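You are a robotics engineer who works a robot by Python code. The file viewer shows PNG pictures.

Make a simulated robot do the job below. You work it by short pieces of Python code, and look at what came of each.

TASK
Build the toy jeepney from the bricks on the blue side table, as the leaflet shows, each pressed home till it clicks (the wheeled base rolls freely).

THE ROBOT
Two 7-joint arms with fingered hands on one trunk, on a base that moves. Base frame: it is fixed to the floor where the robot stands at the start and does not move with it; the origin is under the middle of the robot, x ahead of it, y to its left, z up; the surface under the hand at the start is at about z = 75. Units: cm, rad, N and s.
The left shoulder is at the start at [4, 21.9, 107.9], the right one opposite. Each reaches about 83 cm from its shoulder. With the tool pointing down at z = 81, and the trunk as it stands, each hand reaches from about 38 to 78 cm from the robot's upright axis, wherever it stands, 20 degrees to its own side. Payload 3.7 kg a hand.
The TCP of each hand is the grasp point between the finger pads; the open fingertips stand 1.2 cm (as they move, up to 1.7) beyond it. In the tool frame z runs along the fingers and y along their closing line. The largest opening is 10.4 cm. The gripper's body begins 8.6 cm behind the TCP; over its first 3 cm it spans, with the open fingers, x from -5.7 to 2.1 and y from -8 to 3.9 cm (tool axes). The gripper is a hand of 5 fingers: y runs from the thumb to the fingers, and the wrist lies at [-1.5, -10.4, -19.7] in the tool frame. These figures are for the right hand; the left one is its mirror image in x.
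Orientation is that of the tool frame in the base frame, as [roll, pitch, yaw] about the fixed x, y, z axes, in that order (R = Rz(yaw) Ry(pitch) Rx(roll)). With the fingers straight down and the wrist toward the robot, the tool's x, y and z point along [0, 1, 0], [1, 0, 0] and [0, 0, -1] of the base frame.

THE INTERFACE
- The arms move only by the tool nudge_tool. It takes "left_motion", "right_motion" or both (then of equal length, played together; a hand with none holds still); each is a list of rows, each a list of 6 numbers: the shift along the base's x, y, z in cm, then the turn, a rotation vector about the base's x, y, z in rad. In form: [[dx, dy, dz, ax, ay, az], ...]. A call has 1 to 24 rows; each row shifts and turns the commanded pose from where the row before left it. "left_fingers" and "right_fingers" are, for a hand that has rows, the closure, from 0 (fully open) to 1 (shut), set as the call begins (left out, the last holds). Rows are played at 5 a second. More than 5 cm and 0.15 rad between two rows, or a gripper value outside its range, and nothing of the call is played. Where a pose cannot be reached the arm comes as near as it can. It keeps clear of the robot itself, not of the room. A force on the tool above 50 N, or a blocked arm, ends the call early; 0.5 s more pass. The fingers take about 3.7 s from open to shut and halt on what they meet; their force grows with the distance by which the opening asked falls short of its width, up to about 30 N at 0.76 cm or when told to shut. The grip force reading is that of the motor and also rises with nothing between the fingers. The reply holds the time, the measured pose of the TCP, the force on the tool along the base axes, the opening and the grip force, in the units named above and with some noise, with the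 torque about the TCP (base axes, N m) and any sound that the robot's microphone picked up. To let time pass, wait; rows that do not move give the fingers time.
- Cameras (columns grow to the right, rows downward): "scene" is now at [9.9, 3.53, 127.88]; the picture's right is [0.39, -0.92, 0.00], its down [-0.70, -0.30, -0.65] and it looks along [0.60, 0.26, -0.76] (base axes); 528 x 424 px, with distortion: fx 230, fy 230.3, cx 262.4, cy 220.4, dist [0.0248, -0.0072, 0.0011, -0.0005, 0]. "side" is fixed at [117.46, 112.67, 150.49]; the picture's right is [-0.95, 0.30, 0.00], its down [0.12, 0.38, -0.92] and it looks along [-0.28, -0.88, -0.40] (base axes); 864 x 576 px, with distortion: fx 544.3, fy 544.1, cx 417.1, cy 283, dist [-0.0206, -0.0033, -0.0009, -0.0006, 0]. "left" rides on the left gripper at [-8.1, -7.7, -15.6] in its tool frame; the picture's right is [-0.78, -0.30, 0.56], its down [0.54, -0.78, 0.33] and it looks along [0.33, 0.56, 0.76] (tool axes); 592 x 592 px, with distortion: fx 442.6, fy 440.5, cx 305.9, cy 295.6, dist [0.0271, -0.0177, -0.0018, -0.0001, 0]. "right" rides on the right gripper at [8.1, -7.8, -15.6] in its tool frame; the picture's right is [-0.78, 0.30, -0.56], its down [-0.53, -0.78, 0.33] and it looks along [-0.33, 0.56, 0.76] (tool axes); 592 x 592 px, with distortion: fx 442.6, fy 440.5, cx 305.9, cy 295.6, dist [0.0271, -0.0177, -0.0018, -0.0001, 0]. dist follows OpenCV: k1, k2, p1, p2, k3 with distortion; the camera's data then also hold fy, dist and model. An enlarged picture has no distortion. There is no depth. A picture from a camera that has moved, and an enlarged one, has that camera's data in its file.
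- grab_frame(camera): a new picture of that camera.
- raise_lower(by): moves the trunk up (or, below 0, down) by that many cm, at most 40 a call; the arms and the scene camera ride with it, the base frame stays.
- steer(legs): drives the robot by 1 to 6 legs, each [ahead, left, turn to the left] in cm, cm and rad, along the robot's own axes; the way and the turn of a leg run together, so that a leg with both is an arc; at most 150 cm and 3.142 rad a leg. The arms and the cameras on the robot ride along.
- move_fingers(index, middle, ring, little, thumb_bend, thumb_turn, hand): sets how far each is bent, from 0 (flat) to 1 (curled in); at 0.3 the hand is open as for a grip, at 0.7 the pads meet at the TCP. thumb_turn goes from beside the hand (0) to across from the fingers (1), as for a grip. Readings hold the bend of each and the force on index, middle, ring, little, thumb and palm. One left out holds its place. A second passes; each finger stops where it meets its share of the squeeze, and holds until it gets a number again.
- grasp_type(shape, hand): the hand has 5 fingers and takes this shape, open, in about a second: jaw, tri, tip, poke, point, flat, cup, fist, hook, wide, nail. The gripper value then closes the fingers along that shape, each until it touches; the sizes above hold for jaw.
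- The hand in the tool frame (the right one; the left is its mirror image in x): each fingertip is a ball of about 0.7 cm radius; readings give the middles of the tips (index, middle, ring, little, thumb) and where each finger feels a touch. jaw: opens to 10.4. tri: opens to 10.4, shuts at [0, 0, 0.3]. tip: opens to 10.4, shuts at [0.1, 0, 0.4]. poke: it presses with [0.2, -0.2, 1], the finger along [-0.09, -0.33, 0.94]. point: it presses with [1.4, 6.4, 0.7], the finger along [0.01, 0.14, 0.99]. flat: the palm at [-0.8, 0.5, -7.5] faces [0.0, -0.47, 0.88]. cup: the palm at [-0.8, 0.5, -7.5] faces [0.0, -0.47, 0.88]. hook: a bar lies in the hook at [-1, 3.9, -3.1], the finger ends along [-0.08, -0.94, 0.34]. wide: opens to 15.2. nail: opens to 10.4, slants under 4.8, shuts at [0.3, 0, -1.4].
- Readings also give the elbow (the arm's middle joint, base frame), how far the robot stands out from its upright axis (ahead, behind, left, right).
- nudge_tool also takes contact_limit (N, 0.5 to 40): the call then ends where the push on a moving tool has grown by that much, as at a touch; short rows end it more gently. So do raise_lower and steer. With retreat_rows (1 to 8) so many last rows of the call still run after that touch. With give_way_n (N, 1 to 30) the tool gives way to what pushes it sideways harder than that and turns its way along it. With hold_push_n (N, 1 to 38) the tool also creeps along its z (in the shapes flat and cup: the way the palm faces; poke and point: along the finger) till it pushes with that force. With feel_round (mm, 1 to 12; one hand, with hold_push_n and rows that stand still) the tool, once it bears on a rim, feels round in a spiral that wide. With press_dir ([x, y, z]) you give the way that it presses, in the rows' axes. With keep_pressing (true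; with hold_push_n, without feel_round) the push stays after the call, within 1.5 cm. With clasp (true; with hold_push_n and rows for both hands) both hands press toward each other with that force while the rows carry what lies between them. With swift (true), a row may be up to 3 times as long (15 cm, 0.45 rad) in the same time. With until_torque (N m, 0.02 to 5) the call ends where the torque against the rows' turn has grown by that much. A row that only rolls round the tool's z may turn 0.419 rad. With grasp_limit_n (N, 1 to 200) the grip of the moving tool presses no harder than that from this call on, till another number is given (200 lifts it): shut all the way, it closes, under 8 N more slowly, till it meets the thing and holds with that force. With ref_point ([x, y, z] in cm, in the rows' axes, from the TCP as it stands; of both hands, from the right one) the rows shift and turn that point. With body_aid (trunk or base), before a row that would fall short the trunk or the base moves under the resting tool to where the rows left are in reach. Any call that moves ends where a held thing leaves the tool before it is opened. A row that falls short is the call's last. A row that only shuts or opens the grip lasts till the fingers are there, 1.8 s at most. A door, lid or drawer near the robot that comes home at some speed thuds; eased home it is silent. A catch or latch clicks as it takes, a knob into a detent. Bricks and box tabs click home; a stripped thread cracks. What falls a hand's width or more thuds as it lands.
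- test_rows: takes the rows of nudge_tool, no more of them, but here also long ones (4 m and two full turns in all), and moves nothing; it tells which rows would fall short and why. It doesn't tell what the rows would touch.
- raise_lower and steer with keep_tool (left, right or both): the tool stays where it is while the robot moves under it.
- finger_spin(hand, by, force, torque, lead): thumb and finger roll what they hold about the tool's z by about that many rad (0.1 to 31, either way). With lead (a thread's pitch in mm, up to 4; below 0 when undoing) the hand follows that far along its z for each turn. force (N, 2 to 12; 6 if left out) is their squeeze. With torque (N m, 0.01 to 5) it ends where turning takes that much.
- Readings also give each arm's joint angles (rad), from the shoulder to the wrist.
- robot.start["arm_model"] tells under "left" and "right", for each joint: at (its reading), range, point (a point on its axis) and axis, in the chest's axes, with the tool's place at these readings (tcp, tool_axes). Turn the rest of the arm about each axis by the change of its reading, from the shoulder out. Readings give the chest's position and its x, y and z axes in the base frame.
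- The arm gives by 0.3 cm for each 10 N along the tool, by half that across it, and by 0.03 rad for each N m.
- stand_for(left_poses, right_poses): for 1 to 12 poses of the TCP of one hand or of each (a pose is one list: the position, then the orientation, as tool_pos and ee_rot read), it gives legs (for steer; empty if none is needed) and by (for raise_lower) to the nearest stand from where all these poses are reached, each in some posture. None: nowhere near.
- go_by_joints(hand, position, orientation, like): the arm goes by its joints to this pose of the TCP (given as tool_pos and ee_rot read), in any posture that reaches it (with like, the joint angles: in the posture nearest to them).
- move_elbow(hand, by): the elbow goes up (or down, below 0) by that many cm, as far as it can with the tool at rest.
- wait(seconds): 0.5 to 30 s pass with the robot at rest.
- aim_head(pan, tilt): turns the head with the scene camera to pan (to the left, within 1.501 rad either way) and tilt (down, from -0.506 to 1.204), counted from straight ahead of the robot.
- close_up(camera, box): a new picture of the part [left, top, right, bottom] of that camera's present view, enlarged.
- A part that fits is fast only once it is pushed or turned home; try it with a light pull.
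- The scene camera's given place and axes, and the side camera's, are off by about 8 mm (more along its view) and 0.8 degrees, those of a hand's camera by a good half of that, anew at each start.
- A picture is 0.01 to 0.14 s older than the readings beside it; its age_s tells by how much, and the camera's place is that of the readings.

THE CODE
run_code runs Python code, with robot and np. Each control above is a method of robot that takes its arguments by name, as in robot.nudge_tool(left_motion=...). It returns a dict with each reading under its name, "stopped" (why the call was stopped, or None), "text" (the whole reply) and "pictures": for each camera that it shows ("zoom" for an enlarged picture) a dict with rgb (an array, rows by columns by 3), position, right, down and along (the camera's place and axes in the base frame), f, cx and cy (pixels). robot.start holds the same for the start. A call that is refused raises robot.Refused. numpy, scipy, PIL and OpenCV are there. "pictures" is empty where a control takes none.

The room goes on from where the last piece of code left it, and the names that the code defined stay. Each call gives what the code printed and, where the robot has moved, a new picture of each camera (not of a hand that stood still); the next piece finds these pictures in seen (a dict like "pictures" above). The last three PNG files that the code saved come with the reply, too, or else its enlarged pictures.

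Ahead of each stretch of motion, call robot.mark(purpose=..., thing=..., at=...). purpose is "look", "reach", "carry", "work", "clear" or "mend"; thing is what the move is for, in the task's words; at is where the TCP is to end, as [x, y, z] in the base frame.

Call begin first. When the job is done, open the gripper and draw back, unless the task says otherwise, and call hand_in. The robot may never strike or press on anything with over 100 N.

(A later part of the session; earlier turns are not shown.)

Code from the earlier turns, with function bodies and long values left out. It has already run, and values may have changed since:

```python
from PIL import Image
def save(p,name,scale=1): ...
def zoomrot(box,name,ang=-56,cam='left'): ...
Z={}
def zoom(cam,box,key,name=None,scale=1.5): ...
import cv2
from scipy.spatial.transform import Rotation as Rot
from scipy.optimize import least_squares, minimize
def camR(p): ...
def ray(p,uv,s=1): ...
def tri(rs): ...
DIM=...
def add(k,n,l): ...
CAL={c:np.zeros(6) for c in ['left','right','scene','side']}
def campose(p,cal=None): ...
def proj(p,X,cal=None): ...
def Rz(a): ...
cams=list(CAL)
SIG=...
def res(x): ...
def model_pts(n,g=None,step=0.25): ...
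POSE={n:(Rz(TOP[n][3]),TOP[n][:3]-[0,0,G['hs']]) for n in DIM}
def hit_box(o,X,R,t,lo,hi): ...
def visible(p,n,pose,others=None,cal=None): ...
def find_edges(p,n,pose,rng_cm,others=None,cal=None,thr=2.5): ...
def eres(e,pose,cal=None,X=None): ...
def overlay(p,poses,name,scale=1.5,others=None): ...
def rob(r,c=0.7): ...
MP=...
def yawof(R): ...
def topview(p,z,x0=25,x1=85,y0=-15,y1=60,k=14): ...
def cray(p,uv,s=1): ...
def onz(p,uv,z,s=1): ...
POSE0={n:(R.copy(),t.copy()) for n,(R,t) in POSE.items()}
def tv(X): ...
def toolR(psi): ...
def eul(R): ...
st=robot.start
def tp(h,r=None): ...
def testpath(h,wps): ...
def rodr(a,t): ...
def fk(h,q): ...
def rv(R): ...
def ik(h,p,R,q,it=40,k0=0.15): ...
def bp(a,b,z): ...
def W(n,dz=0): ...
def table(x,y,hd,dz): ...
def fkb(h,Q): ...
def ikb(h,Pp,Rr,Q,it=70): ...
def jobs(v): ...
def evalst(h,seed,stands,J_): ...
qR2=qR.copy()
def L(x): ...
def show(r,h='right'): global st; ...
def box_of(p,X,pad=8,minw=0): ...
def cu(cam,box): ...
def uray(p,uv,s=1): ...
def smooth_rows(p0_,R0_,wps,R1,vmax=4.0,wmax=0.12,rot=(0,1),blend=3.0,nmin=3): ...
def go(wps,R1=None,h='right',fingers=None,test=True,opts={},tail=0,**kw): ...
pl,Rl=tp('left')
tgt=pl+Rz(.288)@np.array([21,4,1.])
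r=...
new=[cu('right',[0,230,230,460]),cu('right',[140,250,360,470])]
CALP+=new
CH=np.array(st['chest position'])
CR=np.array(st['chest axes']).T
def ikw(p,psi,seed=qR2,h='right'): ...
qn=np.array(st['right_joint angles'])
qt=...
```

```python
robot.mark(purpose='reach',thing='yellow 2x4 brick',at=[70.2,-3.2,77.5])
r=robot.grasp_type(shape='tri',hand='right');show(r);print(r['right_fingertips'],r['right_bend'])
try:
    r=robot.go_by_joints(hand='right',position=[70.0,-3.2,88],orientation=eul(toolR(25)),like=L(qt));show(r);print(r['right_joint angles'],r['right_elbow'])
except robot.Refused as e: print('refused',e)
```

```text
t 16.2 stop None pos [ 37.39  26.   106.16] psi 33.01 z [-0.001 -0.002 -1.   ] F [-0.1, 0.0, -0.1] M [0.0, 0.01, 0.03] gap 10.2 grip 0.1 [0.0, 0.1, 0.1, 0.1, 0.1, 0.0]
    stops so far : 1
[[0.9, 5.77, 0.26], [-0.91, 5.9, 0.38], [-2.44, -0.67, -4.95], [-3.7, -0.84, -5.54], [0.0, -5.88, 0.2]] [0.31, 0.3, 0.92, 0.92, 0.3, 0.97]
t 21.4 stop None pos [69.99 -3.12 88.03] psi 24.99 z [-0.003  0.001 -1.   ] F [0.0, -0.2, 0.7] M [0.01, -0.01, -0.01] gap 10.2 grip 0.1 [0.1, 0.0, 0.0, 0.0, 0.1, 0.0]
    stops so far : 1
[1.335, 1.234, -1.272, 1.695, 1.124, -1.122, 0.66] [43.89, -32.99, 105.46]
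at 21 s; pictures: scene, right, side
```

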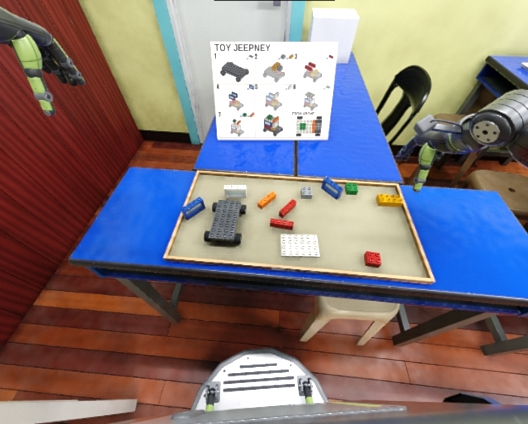

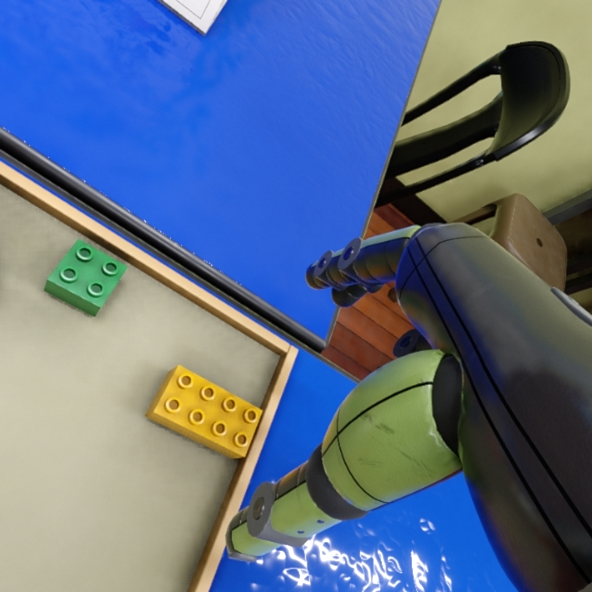

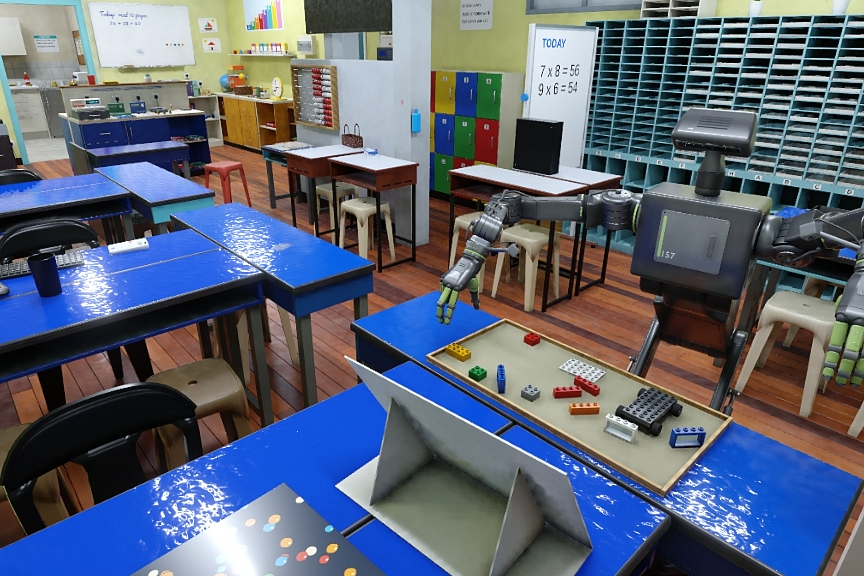

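```python
def full(cam):
    p=robot.grab_frame(camera=cam)['pictures'][cam];p['cam']=cam;return p
def corners(n,pose=None):
    R,t=pose or POSE[n];a,b,h=DIM[n]
    return np.array([[i*a*.8,j*b*.8,z] for i in(-1,1) for j in(-1,1) for z in(-h,.42)])@R.T+t
def hand_caps():
    T=np.array(st['right_fingertips']);c=[]
    for i in(0,1):
        k1=T[i]+[0,.45*(5.6-T[i][1]),-2.0];k2=np.array([T[i][0]*1.1,3.4+.3*T[i][1],-4.2]);k3=np.array([T[i][0]*1.2,2.5,-8.5])
        c+=[(T[i],k1,.85,1.1),(k1,k2,1.1,1.25),(k2,k3,1.25,1.6)]
    c+=[(np.array([-3,3,-3.]),np.array([-3,-.7,-5.]),1.8,1.8),(np.array([-3,3,-3.]),np.array([-3,2,-8.5]),1.8,2)]
    k1=T[4]+[0,-.25*(5.5+T[4][1]),-2.4];k2=np.array([0,-3+.3*T[4][1],-5.5]);k3=np.array([0,-3.8,-10])
    c+=[(T[4],k1,.9,1.2),(k1,k2,1.2,1.4),(k2,k3,1.5,2.0),(np.array([-1.5,1.5,-9.]),np.array([-1.5,-10.4,-19.7]),3.5,4)]
    return c
def hand_mask(p):
    tp_,R=tp('right');m=np.zeros(p['rgb'].shape[:2],np.uint8);q=p.get('raw',p);o,Rc=campose(q)
    for a,b,r0,r1 in hand_caps():
        for f in np.linspace(0,1,12):
            X=tp_+R@(a+f*(b-a));d=(X-o)@Rc[:,2]
            if d<3: continue
            u=proj(q,X)[0]
            if np.abs(u).max()<2e4: cv2.circle(m,(int(u[0]),int(u[1])),int((r0+f*(r1-r0))*p['f']/d),1,-1)
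    p['mask']=m>0
def snap(ns,cams_=('right','scene','side'),pad=10):
    X=np.concatenate([corners(n) for n in ns]);out=[]
    for c in cams_:
        f=full(c);p=cu(c,box_of(f,X,pad if c=='right' else pad/2));hand_mask(p);out.append(p)
    return out
CSIG={'right':[.15,.15,.15,.004,.004,.004],'left':[.15,.15,.15,.004,.004,.004],'scene':[.15,.15,.15,.004,.004,.004],'side':[.01,.01,.01,.0001,.0001,.0001]}
FLAT=[1,1,.003,1e-4,1e-4,.1];FREE=[.5,.5,.5,.1,.1,.1]
def coarse(p,ns,rng=.5):
    """picture shift (px) that lays the named parts on their edges"""
    s_=cv2.GaussianBlur(np.sqrt(np.asarray(p['rgb'],np.float32)+4)*16,(0,0),1.3);gx=cv2.Sobel(s_,-1,1,0)/8;gy=cv2.Sobel(s_,-1,0,1)/8
    UV=[];NN=[]
    for n in ns:
        ok=visible(p,n,POSE[n]);R,t=POSE[n]
        if not ok.any(): continue
        Wp=MP[n][0][ok]@R.T+t;uv=proj(p,Wp);tt=proj(p,Wp+.01*MP[n][1][ok]@R.T)-uv;tt/=np.linalg.norm(tt,axis=1)[:,None];UV.append(uv);NN.append(np.c_[-tt[:,1],tt[:,0]]);tc=t
    if not UV or sum(map(len,UV))<25: return None
    uv=np.concatenate(UV);nn=np.concatenate(NN);o,Rc=campose(p);ppc=p['f']/((tc-o)@Rc[:,2]);H,Wd=gx.shape[:2]
    rr_=np.arange(-int(rng*ppc),int(rng*ppc)+1,max(1,int(ppc/25)));best=(-1,0,0)
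    for dy in rr_:
        y=np.clip(np.round(uv[:,1]+dy).astype(int),0,H-1)[None];x=np.clip(np.round(uv[None,:,0]+rr_[:,None]).astype(int),0,Wd-1)
        sc=np.minimum(np.linalg.norm(gx[y,x]*nn[None,:,0,None]+gy[y,x]*nn[None,:,1,None],axis=2),12).mean(1)
        if sc.max()>best[0]: best=(sc.max(),rr_[sc.argmax()],dy)
    return np.array(best[1:],float)
def shift_cam(p,d):
    """move the picture's camera by d (own axes: shift, turn)"""
    if 'raw' not in p: p['raw']={k_:p[k_] for k_ in('position','right','down','along','f','cx','cy','cam')}
    campose(p);R=p['_R'];p['position']=np.array(p['position'])+R@d[:3];p['_R']=R@Rot.from_rotvec(d[3:]).as_matrix()
def moved(pose,d,c):
    Q_=Rot.from_rotvec(d[3:]).as_matrix();return (Q_@pose[0],Q_@(pose[1]-c)+c+d[:3])
def fit(pics,groups=(),rngs=(.16,.1,.06,.04),use=None,do_coarse=True,verbose=True):
    use=use or list(POSE);accC=np.zeros((len(pics),6));accG=np.zeros((len(groups),6))
    if do_coarse:
        for i,p in enumerate(pics):
            if p['cam']=='side': continue
            c=coarse(p,use if do_coarse is True else do_coarse,.4)
            if c is not None: accC[i]=[0,0,0,c[1]/p['f'],-c[0]/p['f'],0];shift_cam(p,accC[i])
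    for rg in rngs:
        E=[(i,e) for i,p in enumerate(pics) for n in use for e in[find_edges(p,n,POSE[n],rg)] if e and len(e['idx'])>8]
        cen=[POSE[g[0][0]][1].copy() for g in groups];nG=len(groups)
        def f(x):
            po=dict(POSE)
            for k_,(ns,sg) in enumerate(groups):
                for n in ns: po[n]=moved(POSE[n],x[6*k_:6*k_+6],cen[k_])
            qs=[]
            for i,p in enumerate(pics): q=dict(p);q['raw']=0;shift_cam(q,x[6*(nG+i):][:6]);qs.append(q)
            out=[rob(eres(dict(e,p=qs[i]),po[e['n']])/max(1,e['ppc']/35))*e['w']/1.5 for i,e in E]
            out+=[(accG[k_]+x[6*k_:6*k_+6])/g[1] for k_,g in enumerate(groups)]+[(accC[i]+x[6*(nG+i):][:6])/CSIG[p['cam']] for i,p in enumerate(pics)]
            return np.concatenate(out)
        x=least_squares(f,np.zeros(6*(nG+len(pics))),x_scale='jac',max_nfev=8).x
        for k_,(ns,sg) in enumerate(groups):
            accG[k_]+=x[6*k_:6*k_+6]
            for n in ns: POSE[n]=moved(POSE[n],x[6*k_:6*k_+6],cen[k_])
        for i,p in enumerate(pics): accC[i]+=x[6*(nG+i):][:6];shift_cam(p,x[6*(nG+i):][:6])
    if verbose:
        for i,p in enumerate(pics):
            print(' ',p['cam'],accC[i],' '.join(f"{e['n']}:{len(e['idx'])}/{np.median(np.abs(eres(e,POSE[e['n']])))/e['ppc']:.3f}" for j,e in E if j==i))
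        for g,a in zip(groups,accG): print('  moved',g[0][0],a)
def true_tool(p):
    o0,R0_=campose(p['raw']);o1,R1=campose(p);t,R=tp('right');D=R1@R0_.T;return D@(t-o0)+o1,D@R
def sheet(pics,name='a.png',H=560,dots=True):
    ims=[overlay(p,POSE if dots else {},None,H/p['rgb'].shape[0]) if dots else cv2.resize(np.asarray(p['rgb'],np.uint8),None,fx=H/p['rgb'].shape[0],fy=H/p['rgb'].shape[0],interpolation=cv2.INTER_CUBIC) for p in pics]
    ims=[i[:H,max(0,(i.shape[1]-H)//2):][:,:H] for i in ims];Image.fromarray(np.concatenate(ims,1)).save(name)
pics=snap(['yellow','green']);CALP.append(dict(pics[0]));fit(pics);sheet(pics)
t,R=true_tool(pics[0]);print(t-tp('right')[0],rv(R@tp('right')[1].T))
```

```text
right [ 0.035 -0.044 -0.007  0.002 -0.002 -0.   ] yellow:315/0.004 green:160/0.009
  scene [ 0.004 -0.041 -0.02  -0.001 -0.001  0.   ] yellow:304/0.008 blueR:130/0.017 green:166/0.017
  side [ 0.002 -0.    -0.002  0.     0.    -0.   ] grey:140/0.005 yellow:301/0.007 blueR:209/0.005 green:161/0.006 spare:138/0.007
[0.036 0.06  0.028] [0.002 0.    0.002]
at 21 s; pictures: a.png
```

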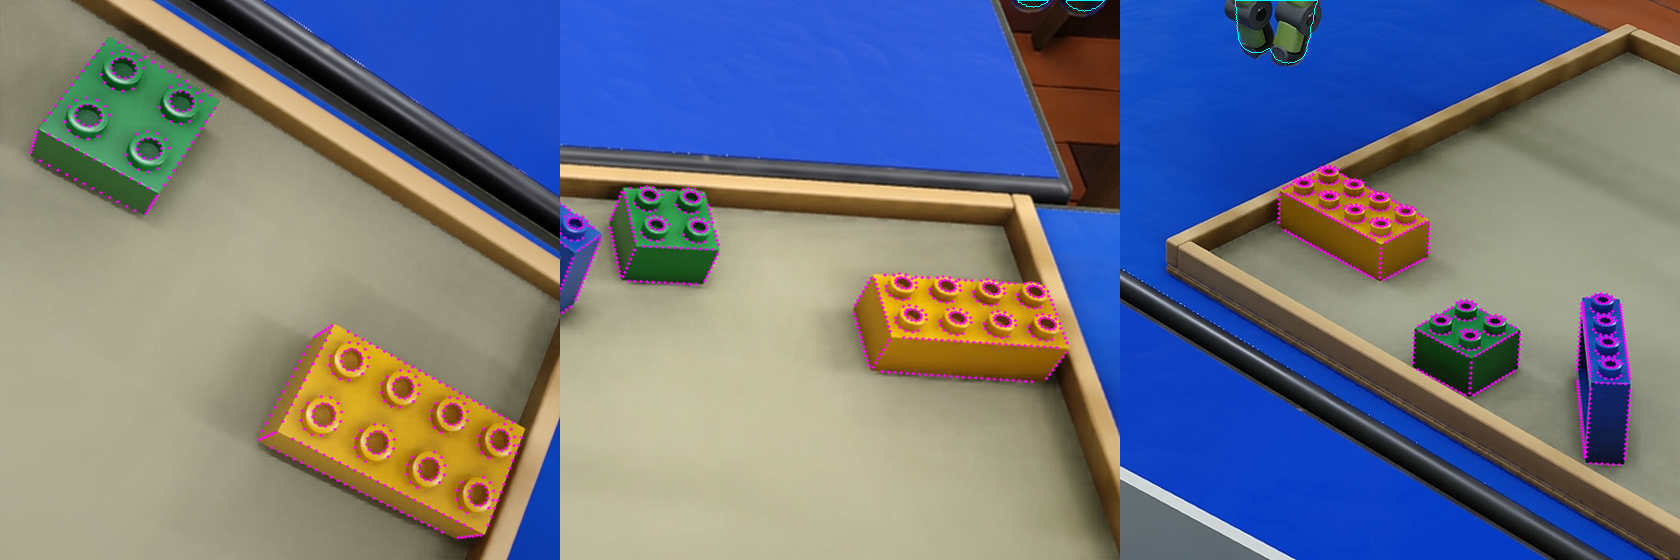

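```python
def tips(): print('   tips',[st['right_fingertips'][i] for i in(0,1,4)],st['right_bend'])
y=POSE['yellow'][1]
r=go([[y[0]-.04,y[1]-.06,80.2]],toolR(25),fingers=0.53,vmax=1.1);tips()
pics=snap(['yellow'],pad=24);fit(pics);sheet(pics)
t,R=true_tool(pics[0]);print(t-tp('right')[0],rv(R@tp('right')[1].T))
def tipview(name='b.png'):
    t,R=tp('right');T=np.array(st['right_fingertips'])[[0,1,4]]@R.T+t;ims=[];ps=[]
    for c in('right','scene','side'):
        f=full(c);p=cu(c,box_of(f,T,45 if c=='right' else 8));k_=(1 if c=='right' else 2.4);im=cv2.resize(np.asarray(p['rgb'],np.uint8),None,fx=k_,fy=k_,interpolation=cv2.INTER_CUBIC);o,Rc=campose(p)
        uv=(proj(p,T)+.5)*k_-.5
        for u,X in zip(uv,T): cv2.circle(im,(int(u[0]),int(u[1])),int(.7*k_*p['f']/((X-o)@Rc[:,2])),(255,0,255),1,cv2.LINE_AA)
        c0=np.clip(uv.mean(0)-296,0,[im.shape[1]-592,im.shape[0]-592]).astype(int);ims.append(im[c0[1]:c0[1]+592,c0[0]:c0[0]+592])
    Image.fromarray(np.concatenate(ims,1)).save(name)
tipview()
```

```text
t 23.9 stop None pos [70.18 -3.27 80.27] psi 25.11 z [-0.004  0.002 -1.   ] F [-0.9, -0.5, -0.3] M [-0.05, 0.0, 0.04] gap 4.9 grip 0.0 [0.0, 0.0, 0.0, 0.0, 0.0, 0.0]
    right joints allow a turn about the tool's z of : [2.618, -1.745]
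    stops so far : 1
   tips [[0.81, 3.11, 0.41], [-0.91, 3.25, 0.3], [0.0, -3.29, 0.32]] [0.51, 0.51, 0.95, 0.96, 0.5, 1.0]
  right [ 0.078 -0.104  0.113  0.001 -0.002  0.001] yellow:270/0.004
  scene [ 0.001 -0.029 -0.028 -0.    -0.001  0.   ] yellow:239/0.016 green:144/0.008
  side [ 0.001  0.002 -0.001 -0.     0.    -0.   ] grey:49/0.005 yellow:239/0.015 blueR:213/0.006 green:161/0.006 spare:40/0.007
[ 0.163  0.07  -0.021] [0.002 0.001 0.001]
at 24 s; pictures: scene, right, side, a.png, b.png
```

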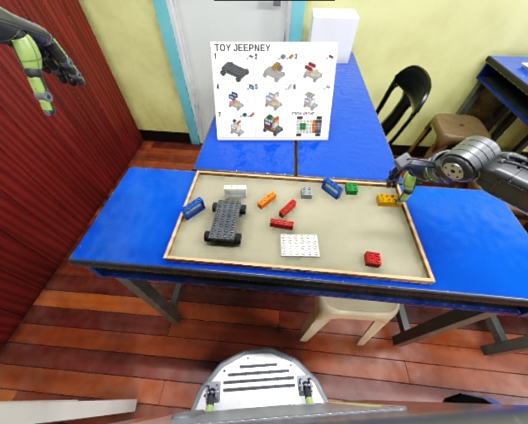

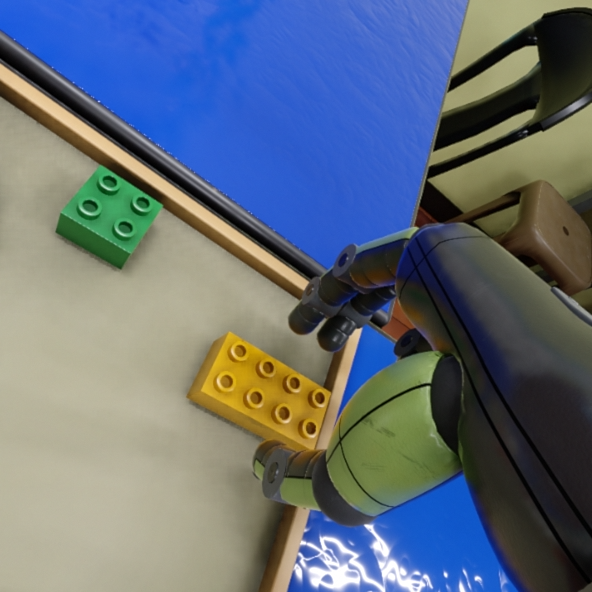

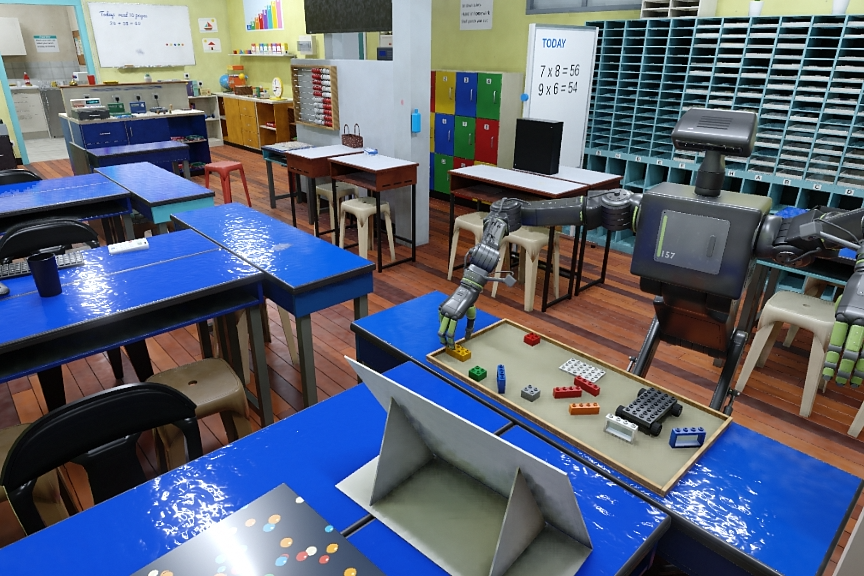

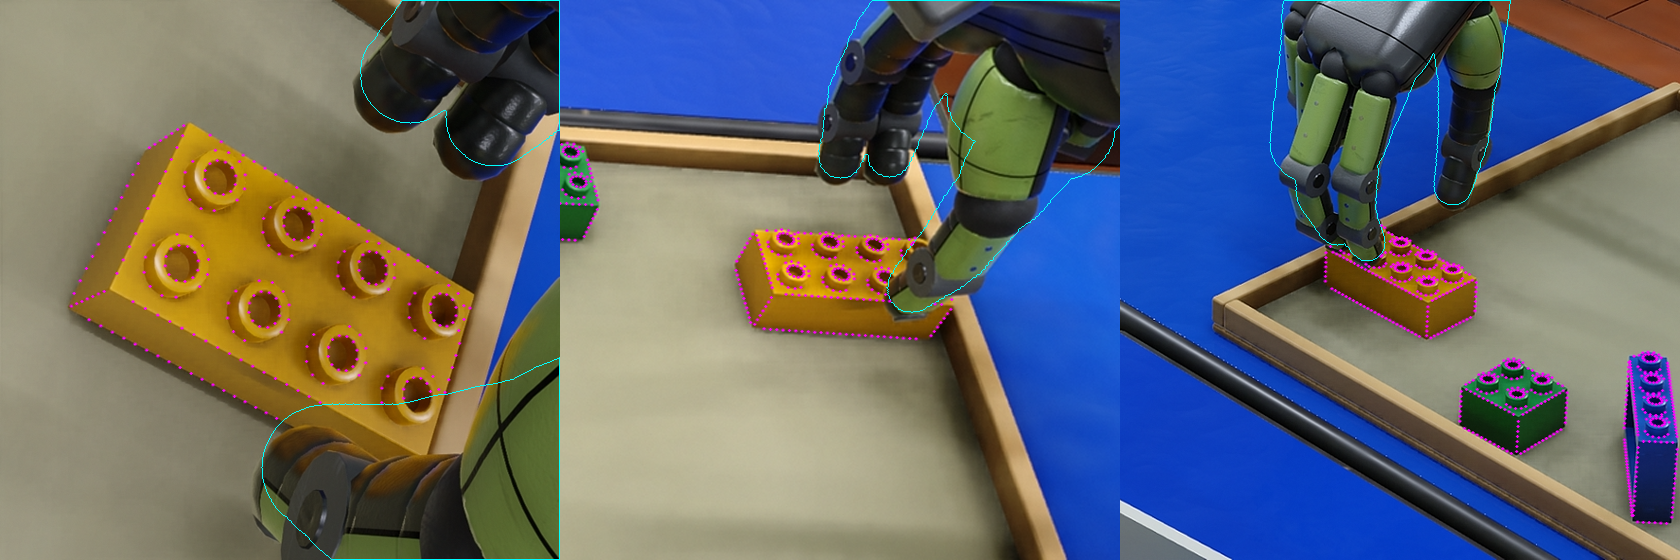

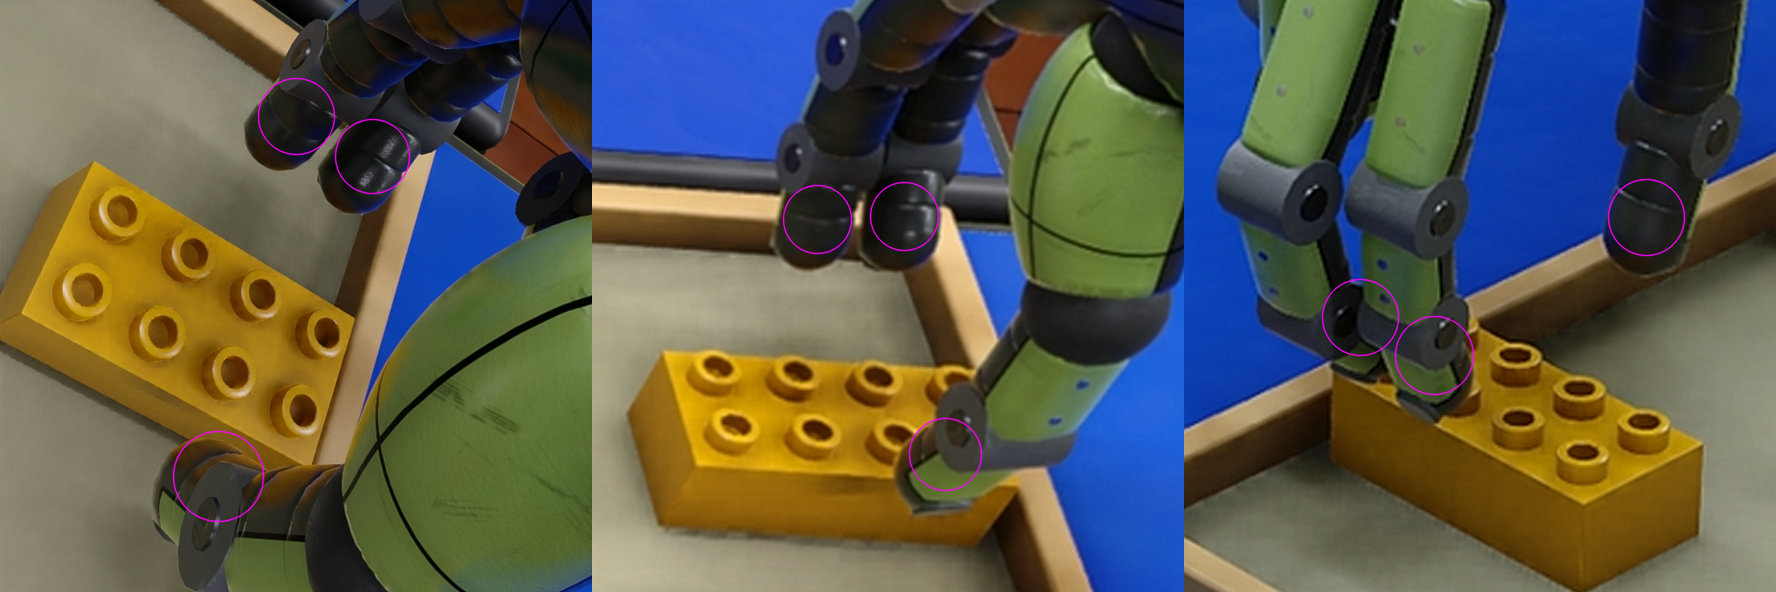

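```python
dz=.28
for n in POSE: POSE[n]=(POSE[n][0],POSE[n][1]+[0,0,dz]);POSE0[n]=(POSE0[n][0],POSE0[n][1]+[0,0,dz])
for c in cams: CAL[c][:3]+=camR(full(c)).T@[0,0,dz]
FLOOR=75.38+dz
def hand_caps():
    T=np.array(st['right_fingertips']);c=[]
    for i in(0,1):
        k1=T[i]+[0,.36*(5.6-T[i][1]),-2.0];k2=np.array([T[i][0]*1.1,2.4+.45*T[i][1],-4.2]);k3=np.array([T[i][0]*1.2,2.0,-8.5])
        c+=[(T[i],k1,.92,1.1),(k1,k2,1.1,1.25),(k2,k3,1.25,1.6)]
    c+=[(np.array([-3,2.5,-3.5]),np.array([-3,-.7,-5.]),1.7,1.7),(np.array([-3,2.5,-3.5]),np.array([-3,2,-8.5]),1.7,2)]
    k1=T[4]+[0,-.27*(5.9+T[4][1]),-2.4];k2=np.array([0,-3.1+.3*T[4][1],-5.5]);k3=np.array([.3,-3.8,-9])
    c+=[(T[4],k1,.95,1.1),(k1,k2,1.1,1.3),(k2,k3,1.4,1.9),(np.array([-1.5,1.0,-10.]),np.array([-1.5,-10.4,-19.7]),3.5,4)]
    return c
RP=[dict(p) for p in CALP if p['cam']=='right']+[dict(Z['R_far']),dict(Z['R_near'])]+snap(['yellow','green'],('right',))+snap(['yellow'],('right',),24)
EE=[]
for p in RP:
    q=dict(p);fit([q],verbose=False)
    EE.append([dict(e,p=p) for n in POSE for e in[find_edges(q,n,POSE[n],.04)] if e and len(e['idx'])>10])
def f(x):
    cal=dict(CAL,right=x[:6]);out=[x[:6]/SIG['right']]
    for i,p in enumerate(RP):
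        q=dict(p);q['raw']=0;d=x[6+6*i:][:6];shift_cam(q,d)
        out+=[rob(eres(dict(e,p=q),POSE[e['n']],cal))*e['w']/2 for e in EE[i]]+[d/[.06,.06,.06,.002,.002,.002]]
    return np.concatenate(out)
x=least_squares(f,np.r_[CAL['right'],np.zeros(6*len(RP))],x_scale='jac').x
print(CAL['right']);print(x.reshape(-1,6));CAL['right']=x[:6].copy()
tipview()
pics=snap(['yellow','green']);fit(pics);t,R=true_tool(pics[0]);print(t-tp('right')[0],rv(R@tp('right')[1].T))
```

```text
[ 0.216 -0.355 -0.471 -0.004 -0.003  0.001]
[[ 0.236 -0.419 -0.456 -0.004 -0.005  0.001]
 [-0.017 -0.001 -0.019 -0.    -0.001 -0.   ]
 [-0.032  0.026  0.008  0.    -0.     0.   ]
 [-0.033  0.01  -0.053 -0.001 -0.001 -0.001]
 [-0.047  0.011 -0.063 -0.001 -0.001 -0.001]
 [ 0.011 -0.009 -0.017  0.    -0.     0.   ]
 [ 0.021  0.015 -0.023 -0.001  0.001  0.   ]
 [ 0.009  0.016 -0.001 -0.001  0.001  0.   ]
 [ 0.051 -0.05   0.065  0.001  0.     0.001]
 [ 0.05  -0.042  0.083  0.001  0.     0.001]]
  right [ 0.111 -0.058  0.078  0.    -0.003  0.001] yellow:275/0.005 green:152/0.008
  scene [-0.004 -0.036 -0.031 -0.    -0.001  0.001] yellow:237/0.008 blueR:131/0.016 green:165/0.017
  side [ 0.002 -0.    -0.001  0.     0.    -0.   ] grey:140/0.005 yellow:226/0.007 blueR:208/0.006 green:163/0.006 spare:138/0.007
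[ 0.119  0.012 -0.004] [0.002 0.002 0.001]
at 24 s; pictures: b.png
```

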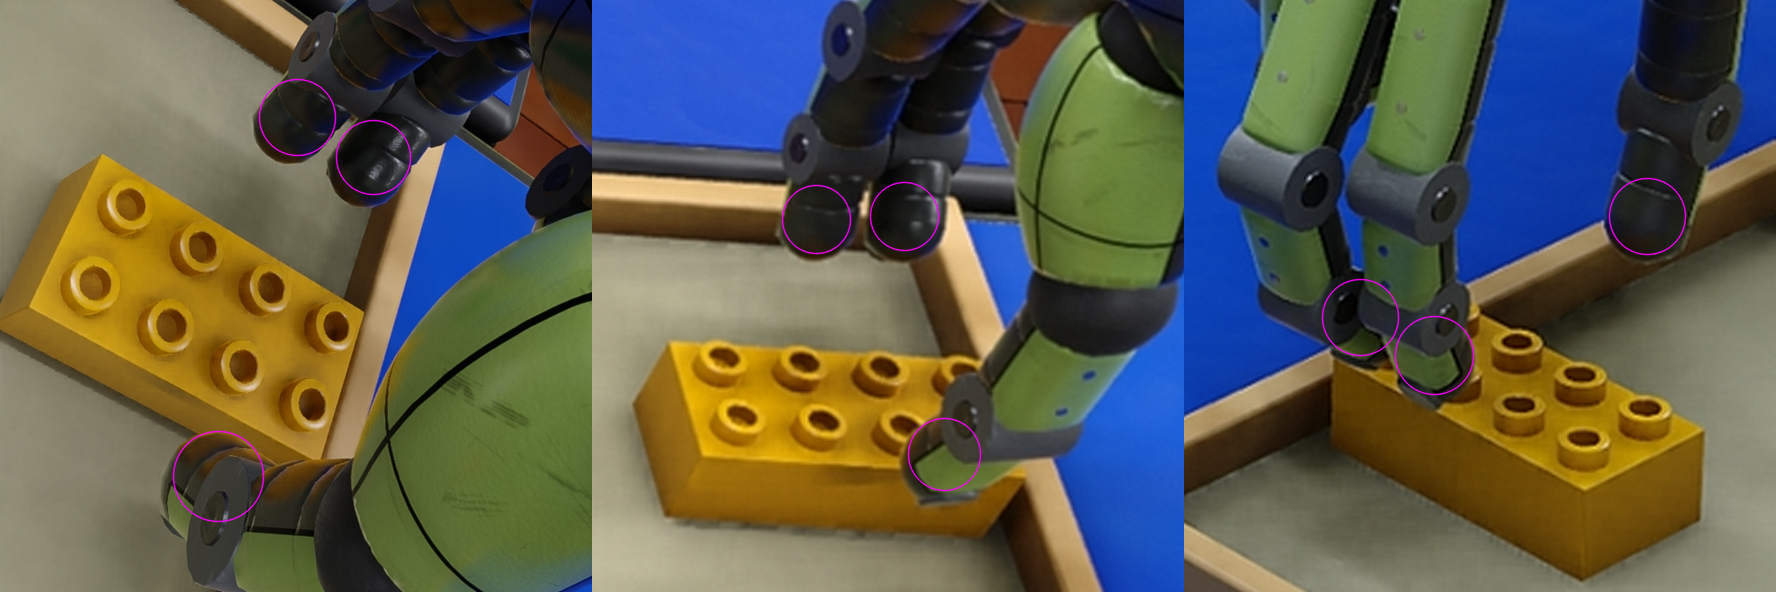

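```python
def grip(n,psi,dzt=-0.2,off=(0,0),err=None,limit=None):
    R1=toolR(psi);t0,R0_=tp('right')
    tgt=POSE[n][1]+[0,0,dzt]+R1@[off[0],off[1],0]-(np.zeros(3) if err is None else err)
    r=go([tgt],R1,vmax=.9,opts=dict(contact_limit=5))
    if r['stopped']: return r
    r=robot.nudge_tool(right_motion=[[0]*6],right_fingers=1.0,**({'grasp_limit_n':limit} if limit else {}));show(r);tips();return r
r=grip('yellow',25.0,err=np.array([.1,.01,0]))
def inhand(n,p):
    t,R=true_tool(p);Rb_,tb_=POSE[n];print('  in tool: top middle',R.T@(tb_-t),'up',R.T@Rb_[:,2],'x',R.T@Rb_[:,0],'| tool err',t-tp('right')[0]);return R.T@Rb_,R.T@(tb_-t)
pics=snap(['yellow','green']);fit(pics,[(['yellow'],FREE)],rngs=(.22,.14,.08,.05,.04),do_coarse=['green']);sheet(pics);HELD=inhand('yellow',pics[0])
```

```text
t 25.7 stop None pos [70.16 -3.4  77.29] psi 25.05 z [ 0.006 -0.003 -1.   ] F [0.9, 0.3, -0.3] M [0.0, 0.04, -0.01] gap 4.9 grip 0.0 [0.0, 0.0, 0.0, 0.0, 0.1, 0.0]
    right joints allow a turn about the tool's z of : [2.443, -1.745]
    stops so far : 1
t 27.6 stop None pos [70.16 -3.35 77.29] psi 25.05 z [ 0.008 -0.002 -1.   ] F [0.4, -0.3, 1.2] M [0.03, -0.03, -0.01] gap 2.13 grip 30.5 [16.0, 12.0, 0.0, 0.0, 28.3, 0.0]
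    right_mean force : [-0.01, 0.09, 0.35]
    right_touch : [[0.8, 1.27, 0.37], [-1.0, 1.39, 0.38], None, None, [-0.16, -1.8, 0.35]]
    right joints allow a turn about the tool's z of : [2.443, -1.745]
    stops so far : 1
   tips [[0.83, 1.75, 0.37], [-0.89, 1.92, 0.39], [-0.14, -2.24, 0.34]] [0.62, 0.61, 0.98, 0.99, 0.58, 1.0]
  right [ 0.029 -0.063  0.034 -0.001 -0.    -0.001] yellow:88/0.015 green:154/0.007
  scene [-0.022 -0.03  -0.023 -0.    -0.     0.001] yellow:98/0.020 blueR:132/0.016 green:167/0.017
  side [ 0.002  0.    -0.001  0.     0.    -0.   ] grey:140/0.006 yellow:104/0.025 blueR:209/0.006 green:163/0.006 spare:138/0.007
  moved yellow [ 0.06  -0.046  0.057 -0.037  0.041  0.022]
  in tool: top middle [ 0.038  0.114 -0.343] up [ 0.012  0.058 -0.998] x [ 1.    -0.022  0.011] | tool err [0.06  0.026 0.007]
at 28 s; pictures: scene, right, side, a.png
```

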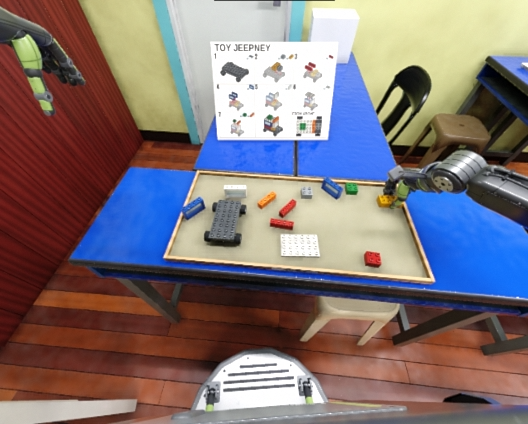

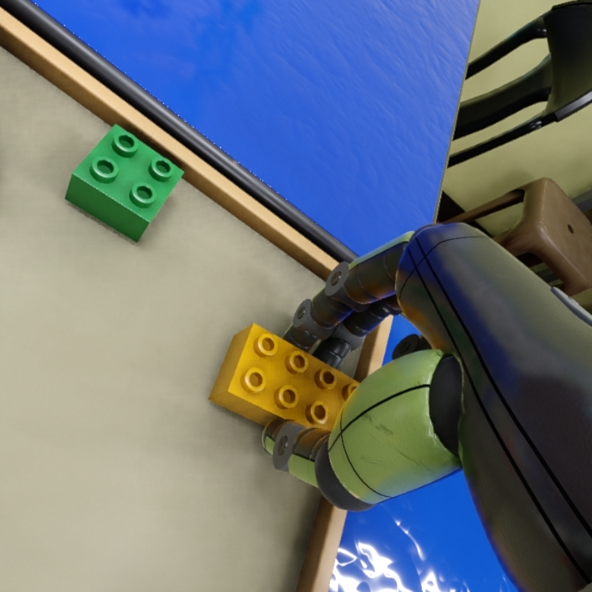

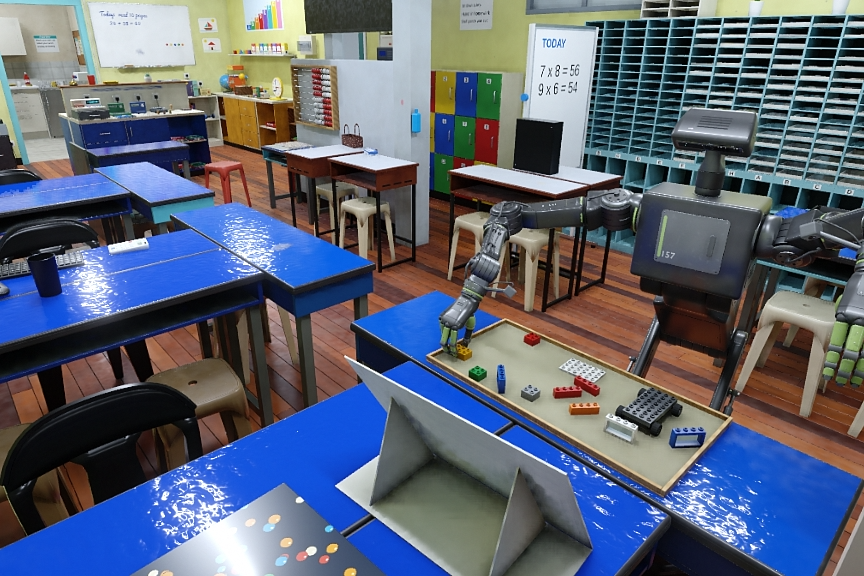

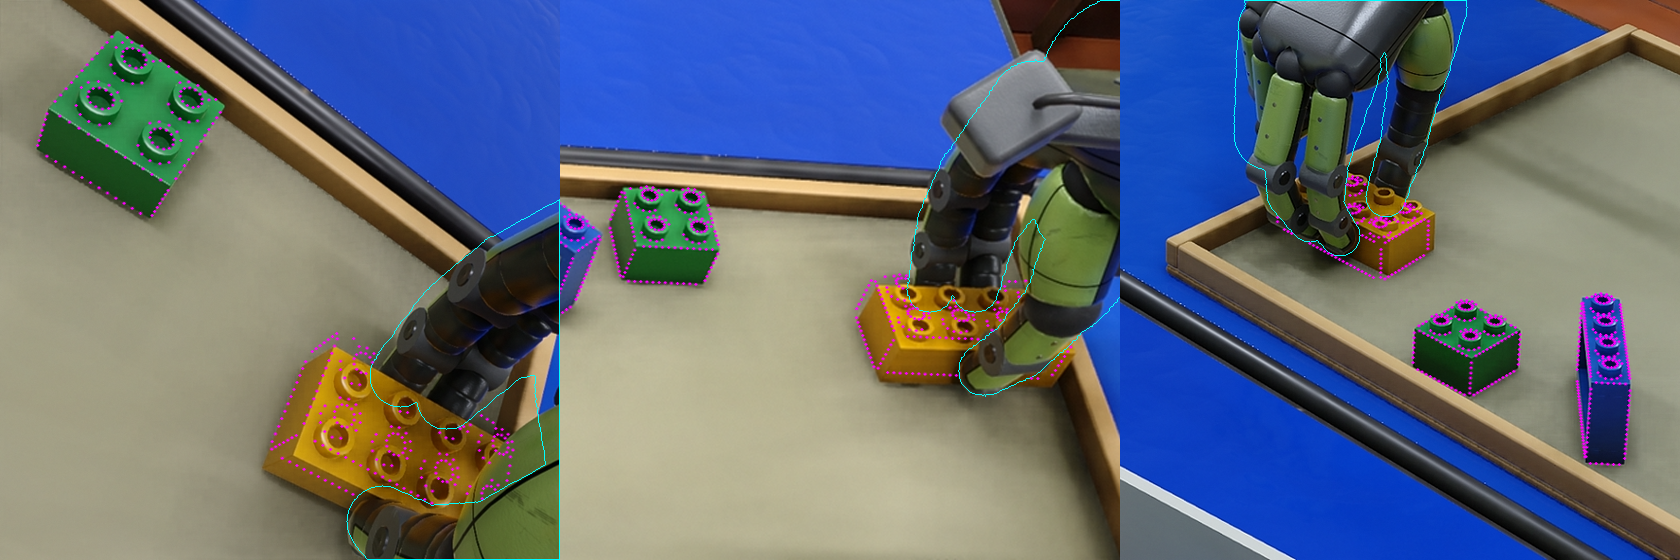

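```python
_visible0=visible
def hand_mask(p):
    t,R=tp('right');C=[];Rr=[]
    for a,b,r0,r1 in hand_caps()+([] if p['cam']=='right' else [(np.array([8.1,-7.8,-16.5]),np.array([8.5,-9,-18]),2.4,2.4),(np.array([8.1,-8.5,-17]),np.array([0,-6,-14]),1.2,1.2)]):
        for f in np.linspace(0,1,6): C.append(t+R@(a+f*(b-a)));Rr.append(r0+f*(r1-r0))
    p['balls']=(np.array(C),np.array(Rr))
def visible(p,n,pose,others=None,cal=None):
    ok=_visible0(p,n,pose,others,cal)
    if 'balls' in p and ok.any():
        C,Rr=p['balls'];o,_=campose(p,cal);d=MP[n][0]@pose[0].T+pose[1]-o;l=np.linalg.norm(d,axis=1);d/=l[:,None]
        s_=np.clip(d@(C-o).T,0,l[:,None]);dist=np.linalg.norm(s_[...,None]*d[:,None]-(C-o)[None],axis=2);ok&=~(dist<Rr).any(1)
    return ok
def coarse_part(pics,n,rng=.6,yaws=(-4,-2,0,2,4),zs=(0,),with_=()):
    """search a level shift and a yaw of one part over all pictures"""
    R,t=POSE[n];g=np.arange(-rng,rng+.01,.06);D=np.array([[a,b,z] for a in g for b in g for z in zs]);best=(-1,);pre=[]
    for p in pics:
        s_=cv2.GaussianBlur(np.sqrt(np.asarray(p['rgb'],np.float32)+4)*16,(0,0),1.5);pre.append((cv2.Sobel(s_,-1,1,0)/8,cv2.Sobel(s_,-1,0,1)/8,visible(p,n,POSE[n])))
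    for ya in yaws:
        R1=Rz(np.radians(ya))@R;sc=np.zeros(len(D))
        for p,(gx,gy,ok) in zip(pics,pre):
            if ok.sum()<10: continue
            Wp=MP[n][0][ok]@R1.T+t;uv=proj(p,Wp);tt=proj(p,Wp+.01*MP[n][1][ok]@R1.T)-uv;tt/=np.linalg.norm(tt,axis=1)[:,None];H,Wd=gx.shape[:2]
            u=np.round(proj(p,(Wp[None]+D[:,None]).reshape(-1,3))).astype(int).reshape(len(D),-1,2);x=np.clip(u[...,0],0,Wd-1);y=np.clip(u[...,1],0,H-1)
            sc+=np.minimum(np.linalg.norm(-gx[y,x]*tt[None,:,1,None]+gy[y,x]*tt[None,:,0,None],axis=2),10).sum(1)
        if sc.max()>best[0]: best=(sc.max(),ya,D[sc.argmax()])
    for m in(n,)+tuple(with_): POSE[m]=moved(POSE[m],np.r_[best[2],0,0,np.radians(best[1])],t)
    print('  coarse',n,best[1:])
POSE['yellow']=POSE0['yellow']
pics=snap(['yellow','green']);fit(pics,use=[n for n in POSE if n!='yellow'],verbose=False);coarse_part(pics,'yellow')
fit(pics,[(['yellow'],FREE)],do_coarse=False);sheet(pics);HELD=inhand('yellow',pics[0])
```

```text
coarse yellow (2, array([-0.36, -0.3 ,  0.  ]))
  right [ 0.016 -0.006  0.022  0.    -0.001 -0.001] yellow:212/0.004 green:154/0.005
  scene [ 0.003 -0.026 -0.005 -0.    -0.     0.   ] yellow:200/0.008 blueR:133/0.017 green:167/0.017
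  side [-0.     0.    -0.001  0.     0.     0.   ] grey:140/0.006 yellow:171/0.006 blueR:210/0.006 green:163/0.006 spare:139/0.007
  moved yellow [ 0.028  0.033  0.028 -0.012  0.008  0.015]
  in tool: top middle [ 0.008 -0.354 -0.326] up [ 0.003  0.017 -1.   ] x [ 0.999 -0.048  0.002] | tool err [ 0.078  0.031 -0.003]
at 28 s; pictures: a.png
```

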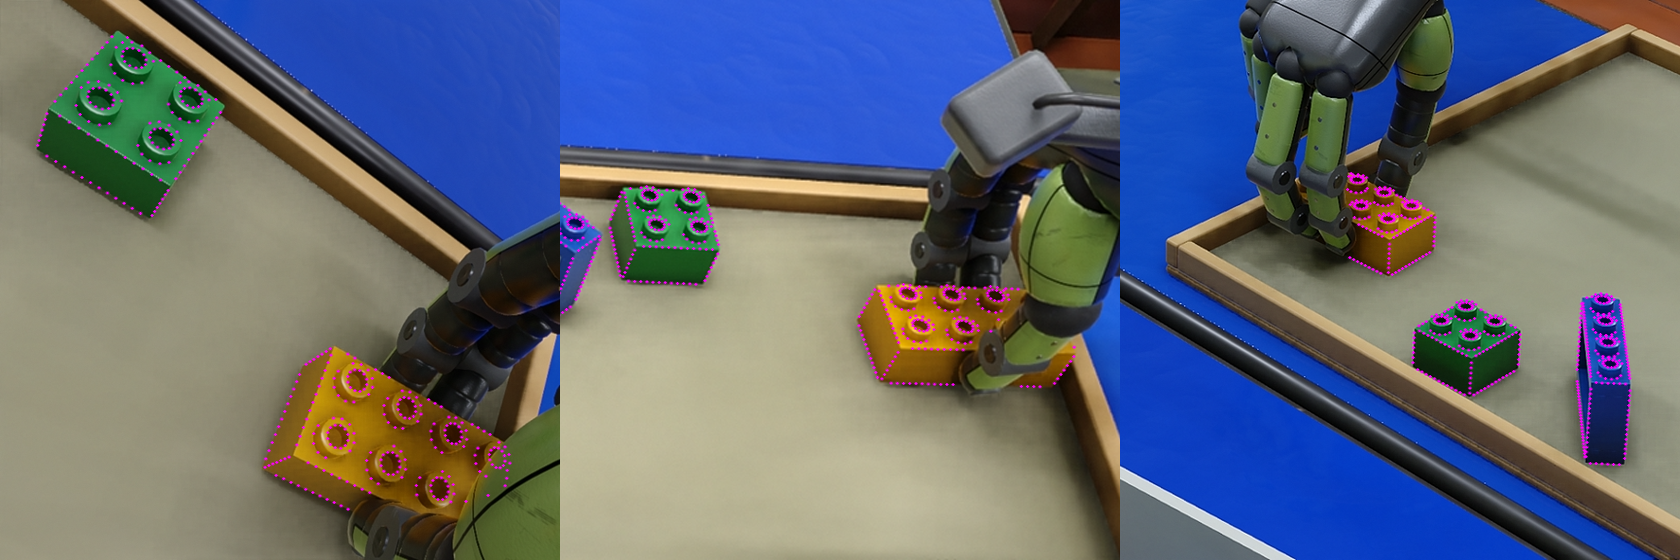

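```python
# places on the base: (along, across, top height, yaw)
SLOT={'yellow':(1.6,0,1.92,90),'grey':(4.8,0,1.92,0),'redB':(-3.2,2.4,1.92,0),'redA':(-3.2,-2.4,1.92,180),'blueL':(-3.2,2.4,5.76,0),'blueR':(-3.2,-2.4,5.76,180),
      'ws':(2.4,0,5.76,90),'roof':(-1.6,0,6.4,180),'green':(-3.2,0,8.32,0),'orange':(2.4,0,8.32,-90)}
ASM=['base']
def slot(n):
    a,b,z,ya=SLOT[n];R,t=POSE['base'];return R@Rz(np.radians(ya)),t+R@[a,b,z]
def tool_for(n,up,held):
    R,t=slot(n);Rt=R@held[0].T;return t+[0,0,up]-Rt@held[1],Rt
def carry(n,zfly,up=1.1,via=()):
    p1,R1=tool_for(n,up,HELD);p,R=tp('right');robot.mark(purpose='carry',thing=LABEL[n],at=L(p1-[0,0,up]))
    return go([[p[0],p[1],zfly],*via,[p1[0],p1[1],zfly],p1],R1,rot=(.1,.88),blend=4,vmax=3.5)
LABEL={'yellow':'yellow 2x4 brick','grey':'grey 2x2 brick','redB':'first red 1x4 brick','redA':'second red 1x4 brick','blueL':'first blue window','blueR':'second blue window','ws':'white windscreen','roof':'white roof plate','green':'green 2x2 brick','orange':'orange 1x4 brick'}
def rel(n):
    R,t=slot(n);Rb_=POSE['base'][0];e=Rb_.T@((POSE[n][1]-POSE[n][0][:,2]*DIM[n][2])-(t-R[:,2]*DIM[n][2]));w=Rb_.T@rv(POSE[n][0]@R.T)
    print('  %s off its place (along, across, up)'%n,e,'turn deg',np.degrees(w),'| base',POSE['base'][1],round(yawof(Rb_),2));return e,w
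def measure(n,search=False,name='a.png',basesig=FLAT):
    global HELD,pics,TERR
    t,R=tp('right');t=t+TERR;POSE[n]=(R@HELD[0],t+R@HELD[1])
    pics=snap(ASM+[n])
    rest=[m for m in POSE if m!=n]
    if search: coarse_part(pics[1:],'base',.7,(-2,-1,0,1,2),with_=ASM[1:])
    fit(pics,[(ASM,FLAT)],use=rest,verbose=False,rngs=(.16,.08))
    TERR=true_tool(pics[0])[0]-tp('right')[0]
    t,R=true_tool(pics[0]);POSE[n]=(R@HELD[0],t+R@HELD[1])
    if search: coarse_part(pics,n,.3,(-3,-1.5,0,1.5,3),(-.15,0,.15,.3))
    fit(pics,[(ASM,basesig),([n],FREE)],do_coarse=False);sheet(pics,name);HELD=inhand(n,pics[0]);return rel(n)
TERR=np.zeros(3)
r=carry('yellow',86.5);tips()
e,w=measure('yellow')
```

```text
t 30.1 stop stopped in row 11 (right hand): the held thing left the tool; the commanded pose is now the measured one pos [56.02 15.28 86.52] psi 23.33 z [ 0.01   0.001 -1.   ] F [0.3, 0.6, -1.0] M [0.0, 0.02, 0.0] gap 0.3 grip 0.1 [0.0, 0.0, 0.0, 0.0, 0.0, 0.0]
    right joints allow a turn about the tool's z of : [2.094, -3.665]
    heard : thud
    stops so far : 1
    stopped in row 11 (right hand) : the held thing left the tool; the commanded pose is now the measured one
   tips [[0.9, 0.98, 0.37], [-0.89, 0.79, 0.38], [0.0, -0.77, 0.3]] [0.68, 0.7, 0.95, 0.96, 0.69, 1.0]
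  right [-0.022  0.008 -0.006  0.     0.001 -0.   ] grey:135/0.011 yellow:81/0.025 redA:56/0.017 redB:200/0.008 orange:96/0.007 blueR:9/0.044 roof:80/0.025
  scene [-0.    -0.018  0.005 -0.     0.     0.   ] base:883/0.010 grey:119/0.026 yellow:110/0.044 redA:166/0.011 redB:194/0.025 orange:190/0.026 blueR:52/0.070 ws:187/0.026 roof:717/0.010
  side [ 0.    -0.     0.001 -0.    -0.     0.   ] base:885/0.006 grey:136/0.006 yellow:38/0.020 redA:173/0.007 redB:177/0.006 orange:184/0.006 blueL:36/0.004 ws:163/0.006 roof:695/0.007
  moved base [ 0.001 -0.     0.    -0.     0.     0.   ]
  moved yellow [ 0.029 -0.026 -0.074  0.034 -0.064  0.009]
  in tool: top middle [-0.033 -0.332 -0.252] up [-0.003 -0.055 -0.998] x [ 0.998 -0.057  0.   ] | tool err [ 0.071  0.034 -0.009]
  yellow off its place (along, across, up) [  5.697 -23.469   5.978] turn deg [-0.232 -3.857  1.772] | base [39.445 33.442 78.864] 24.81
at 30 s; pictures: scene, right, side, a.png
```

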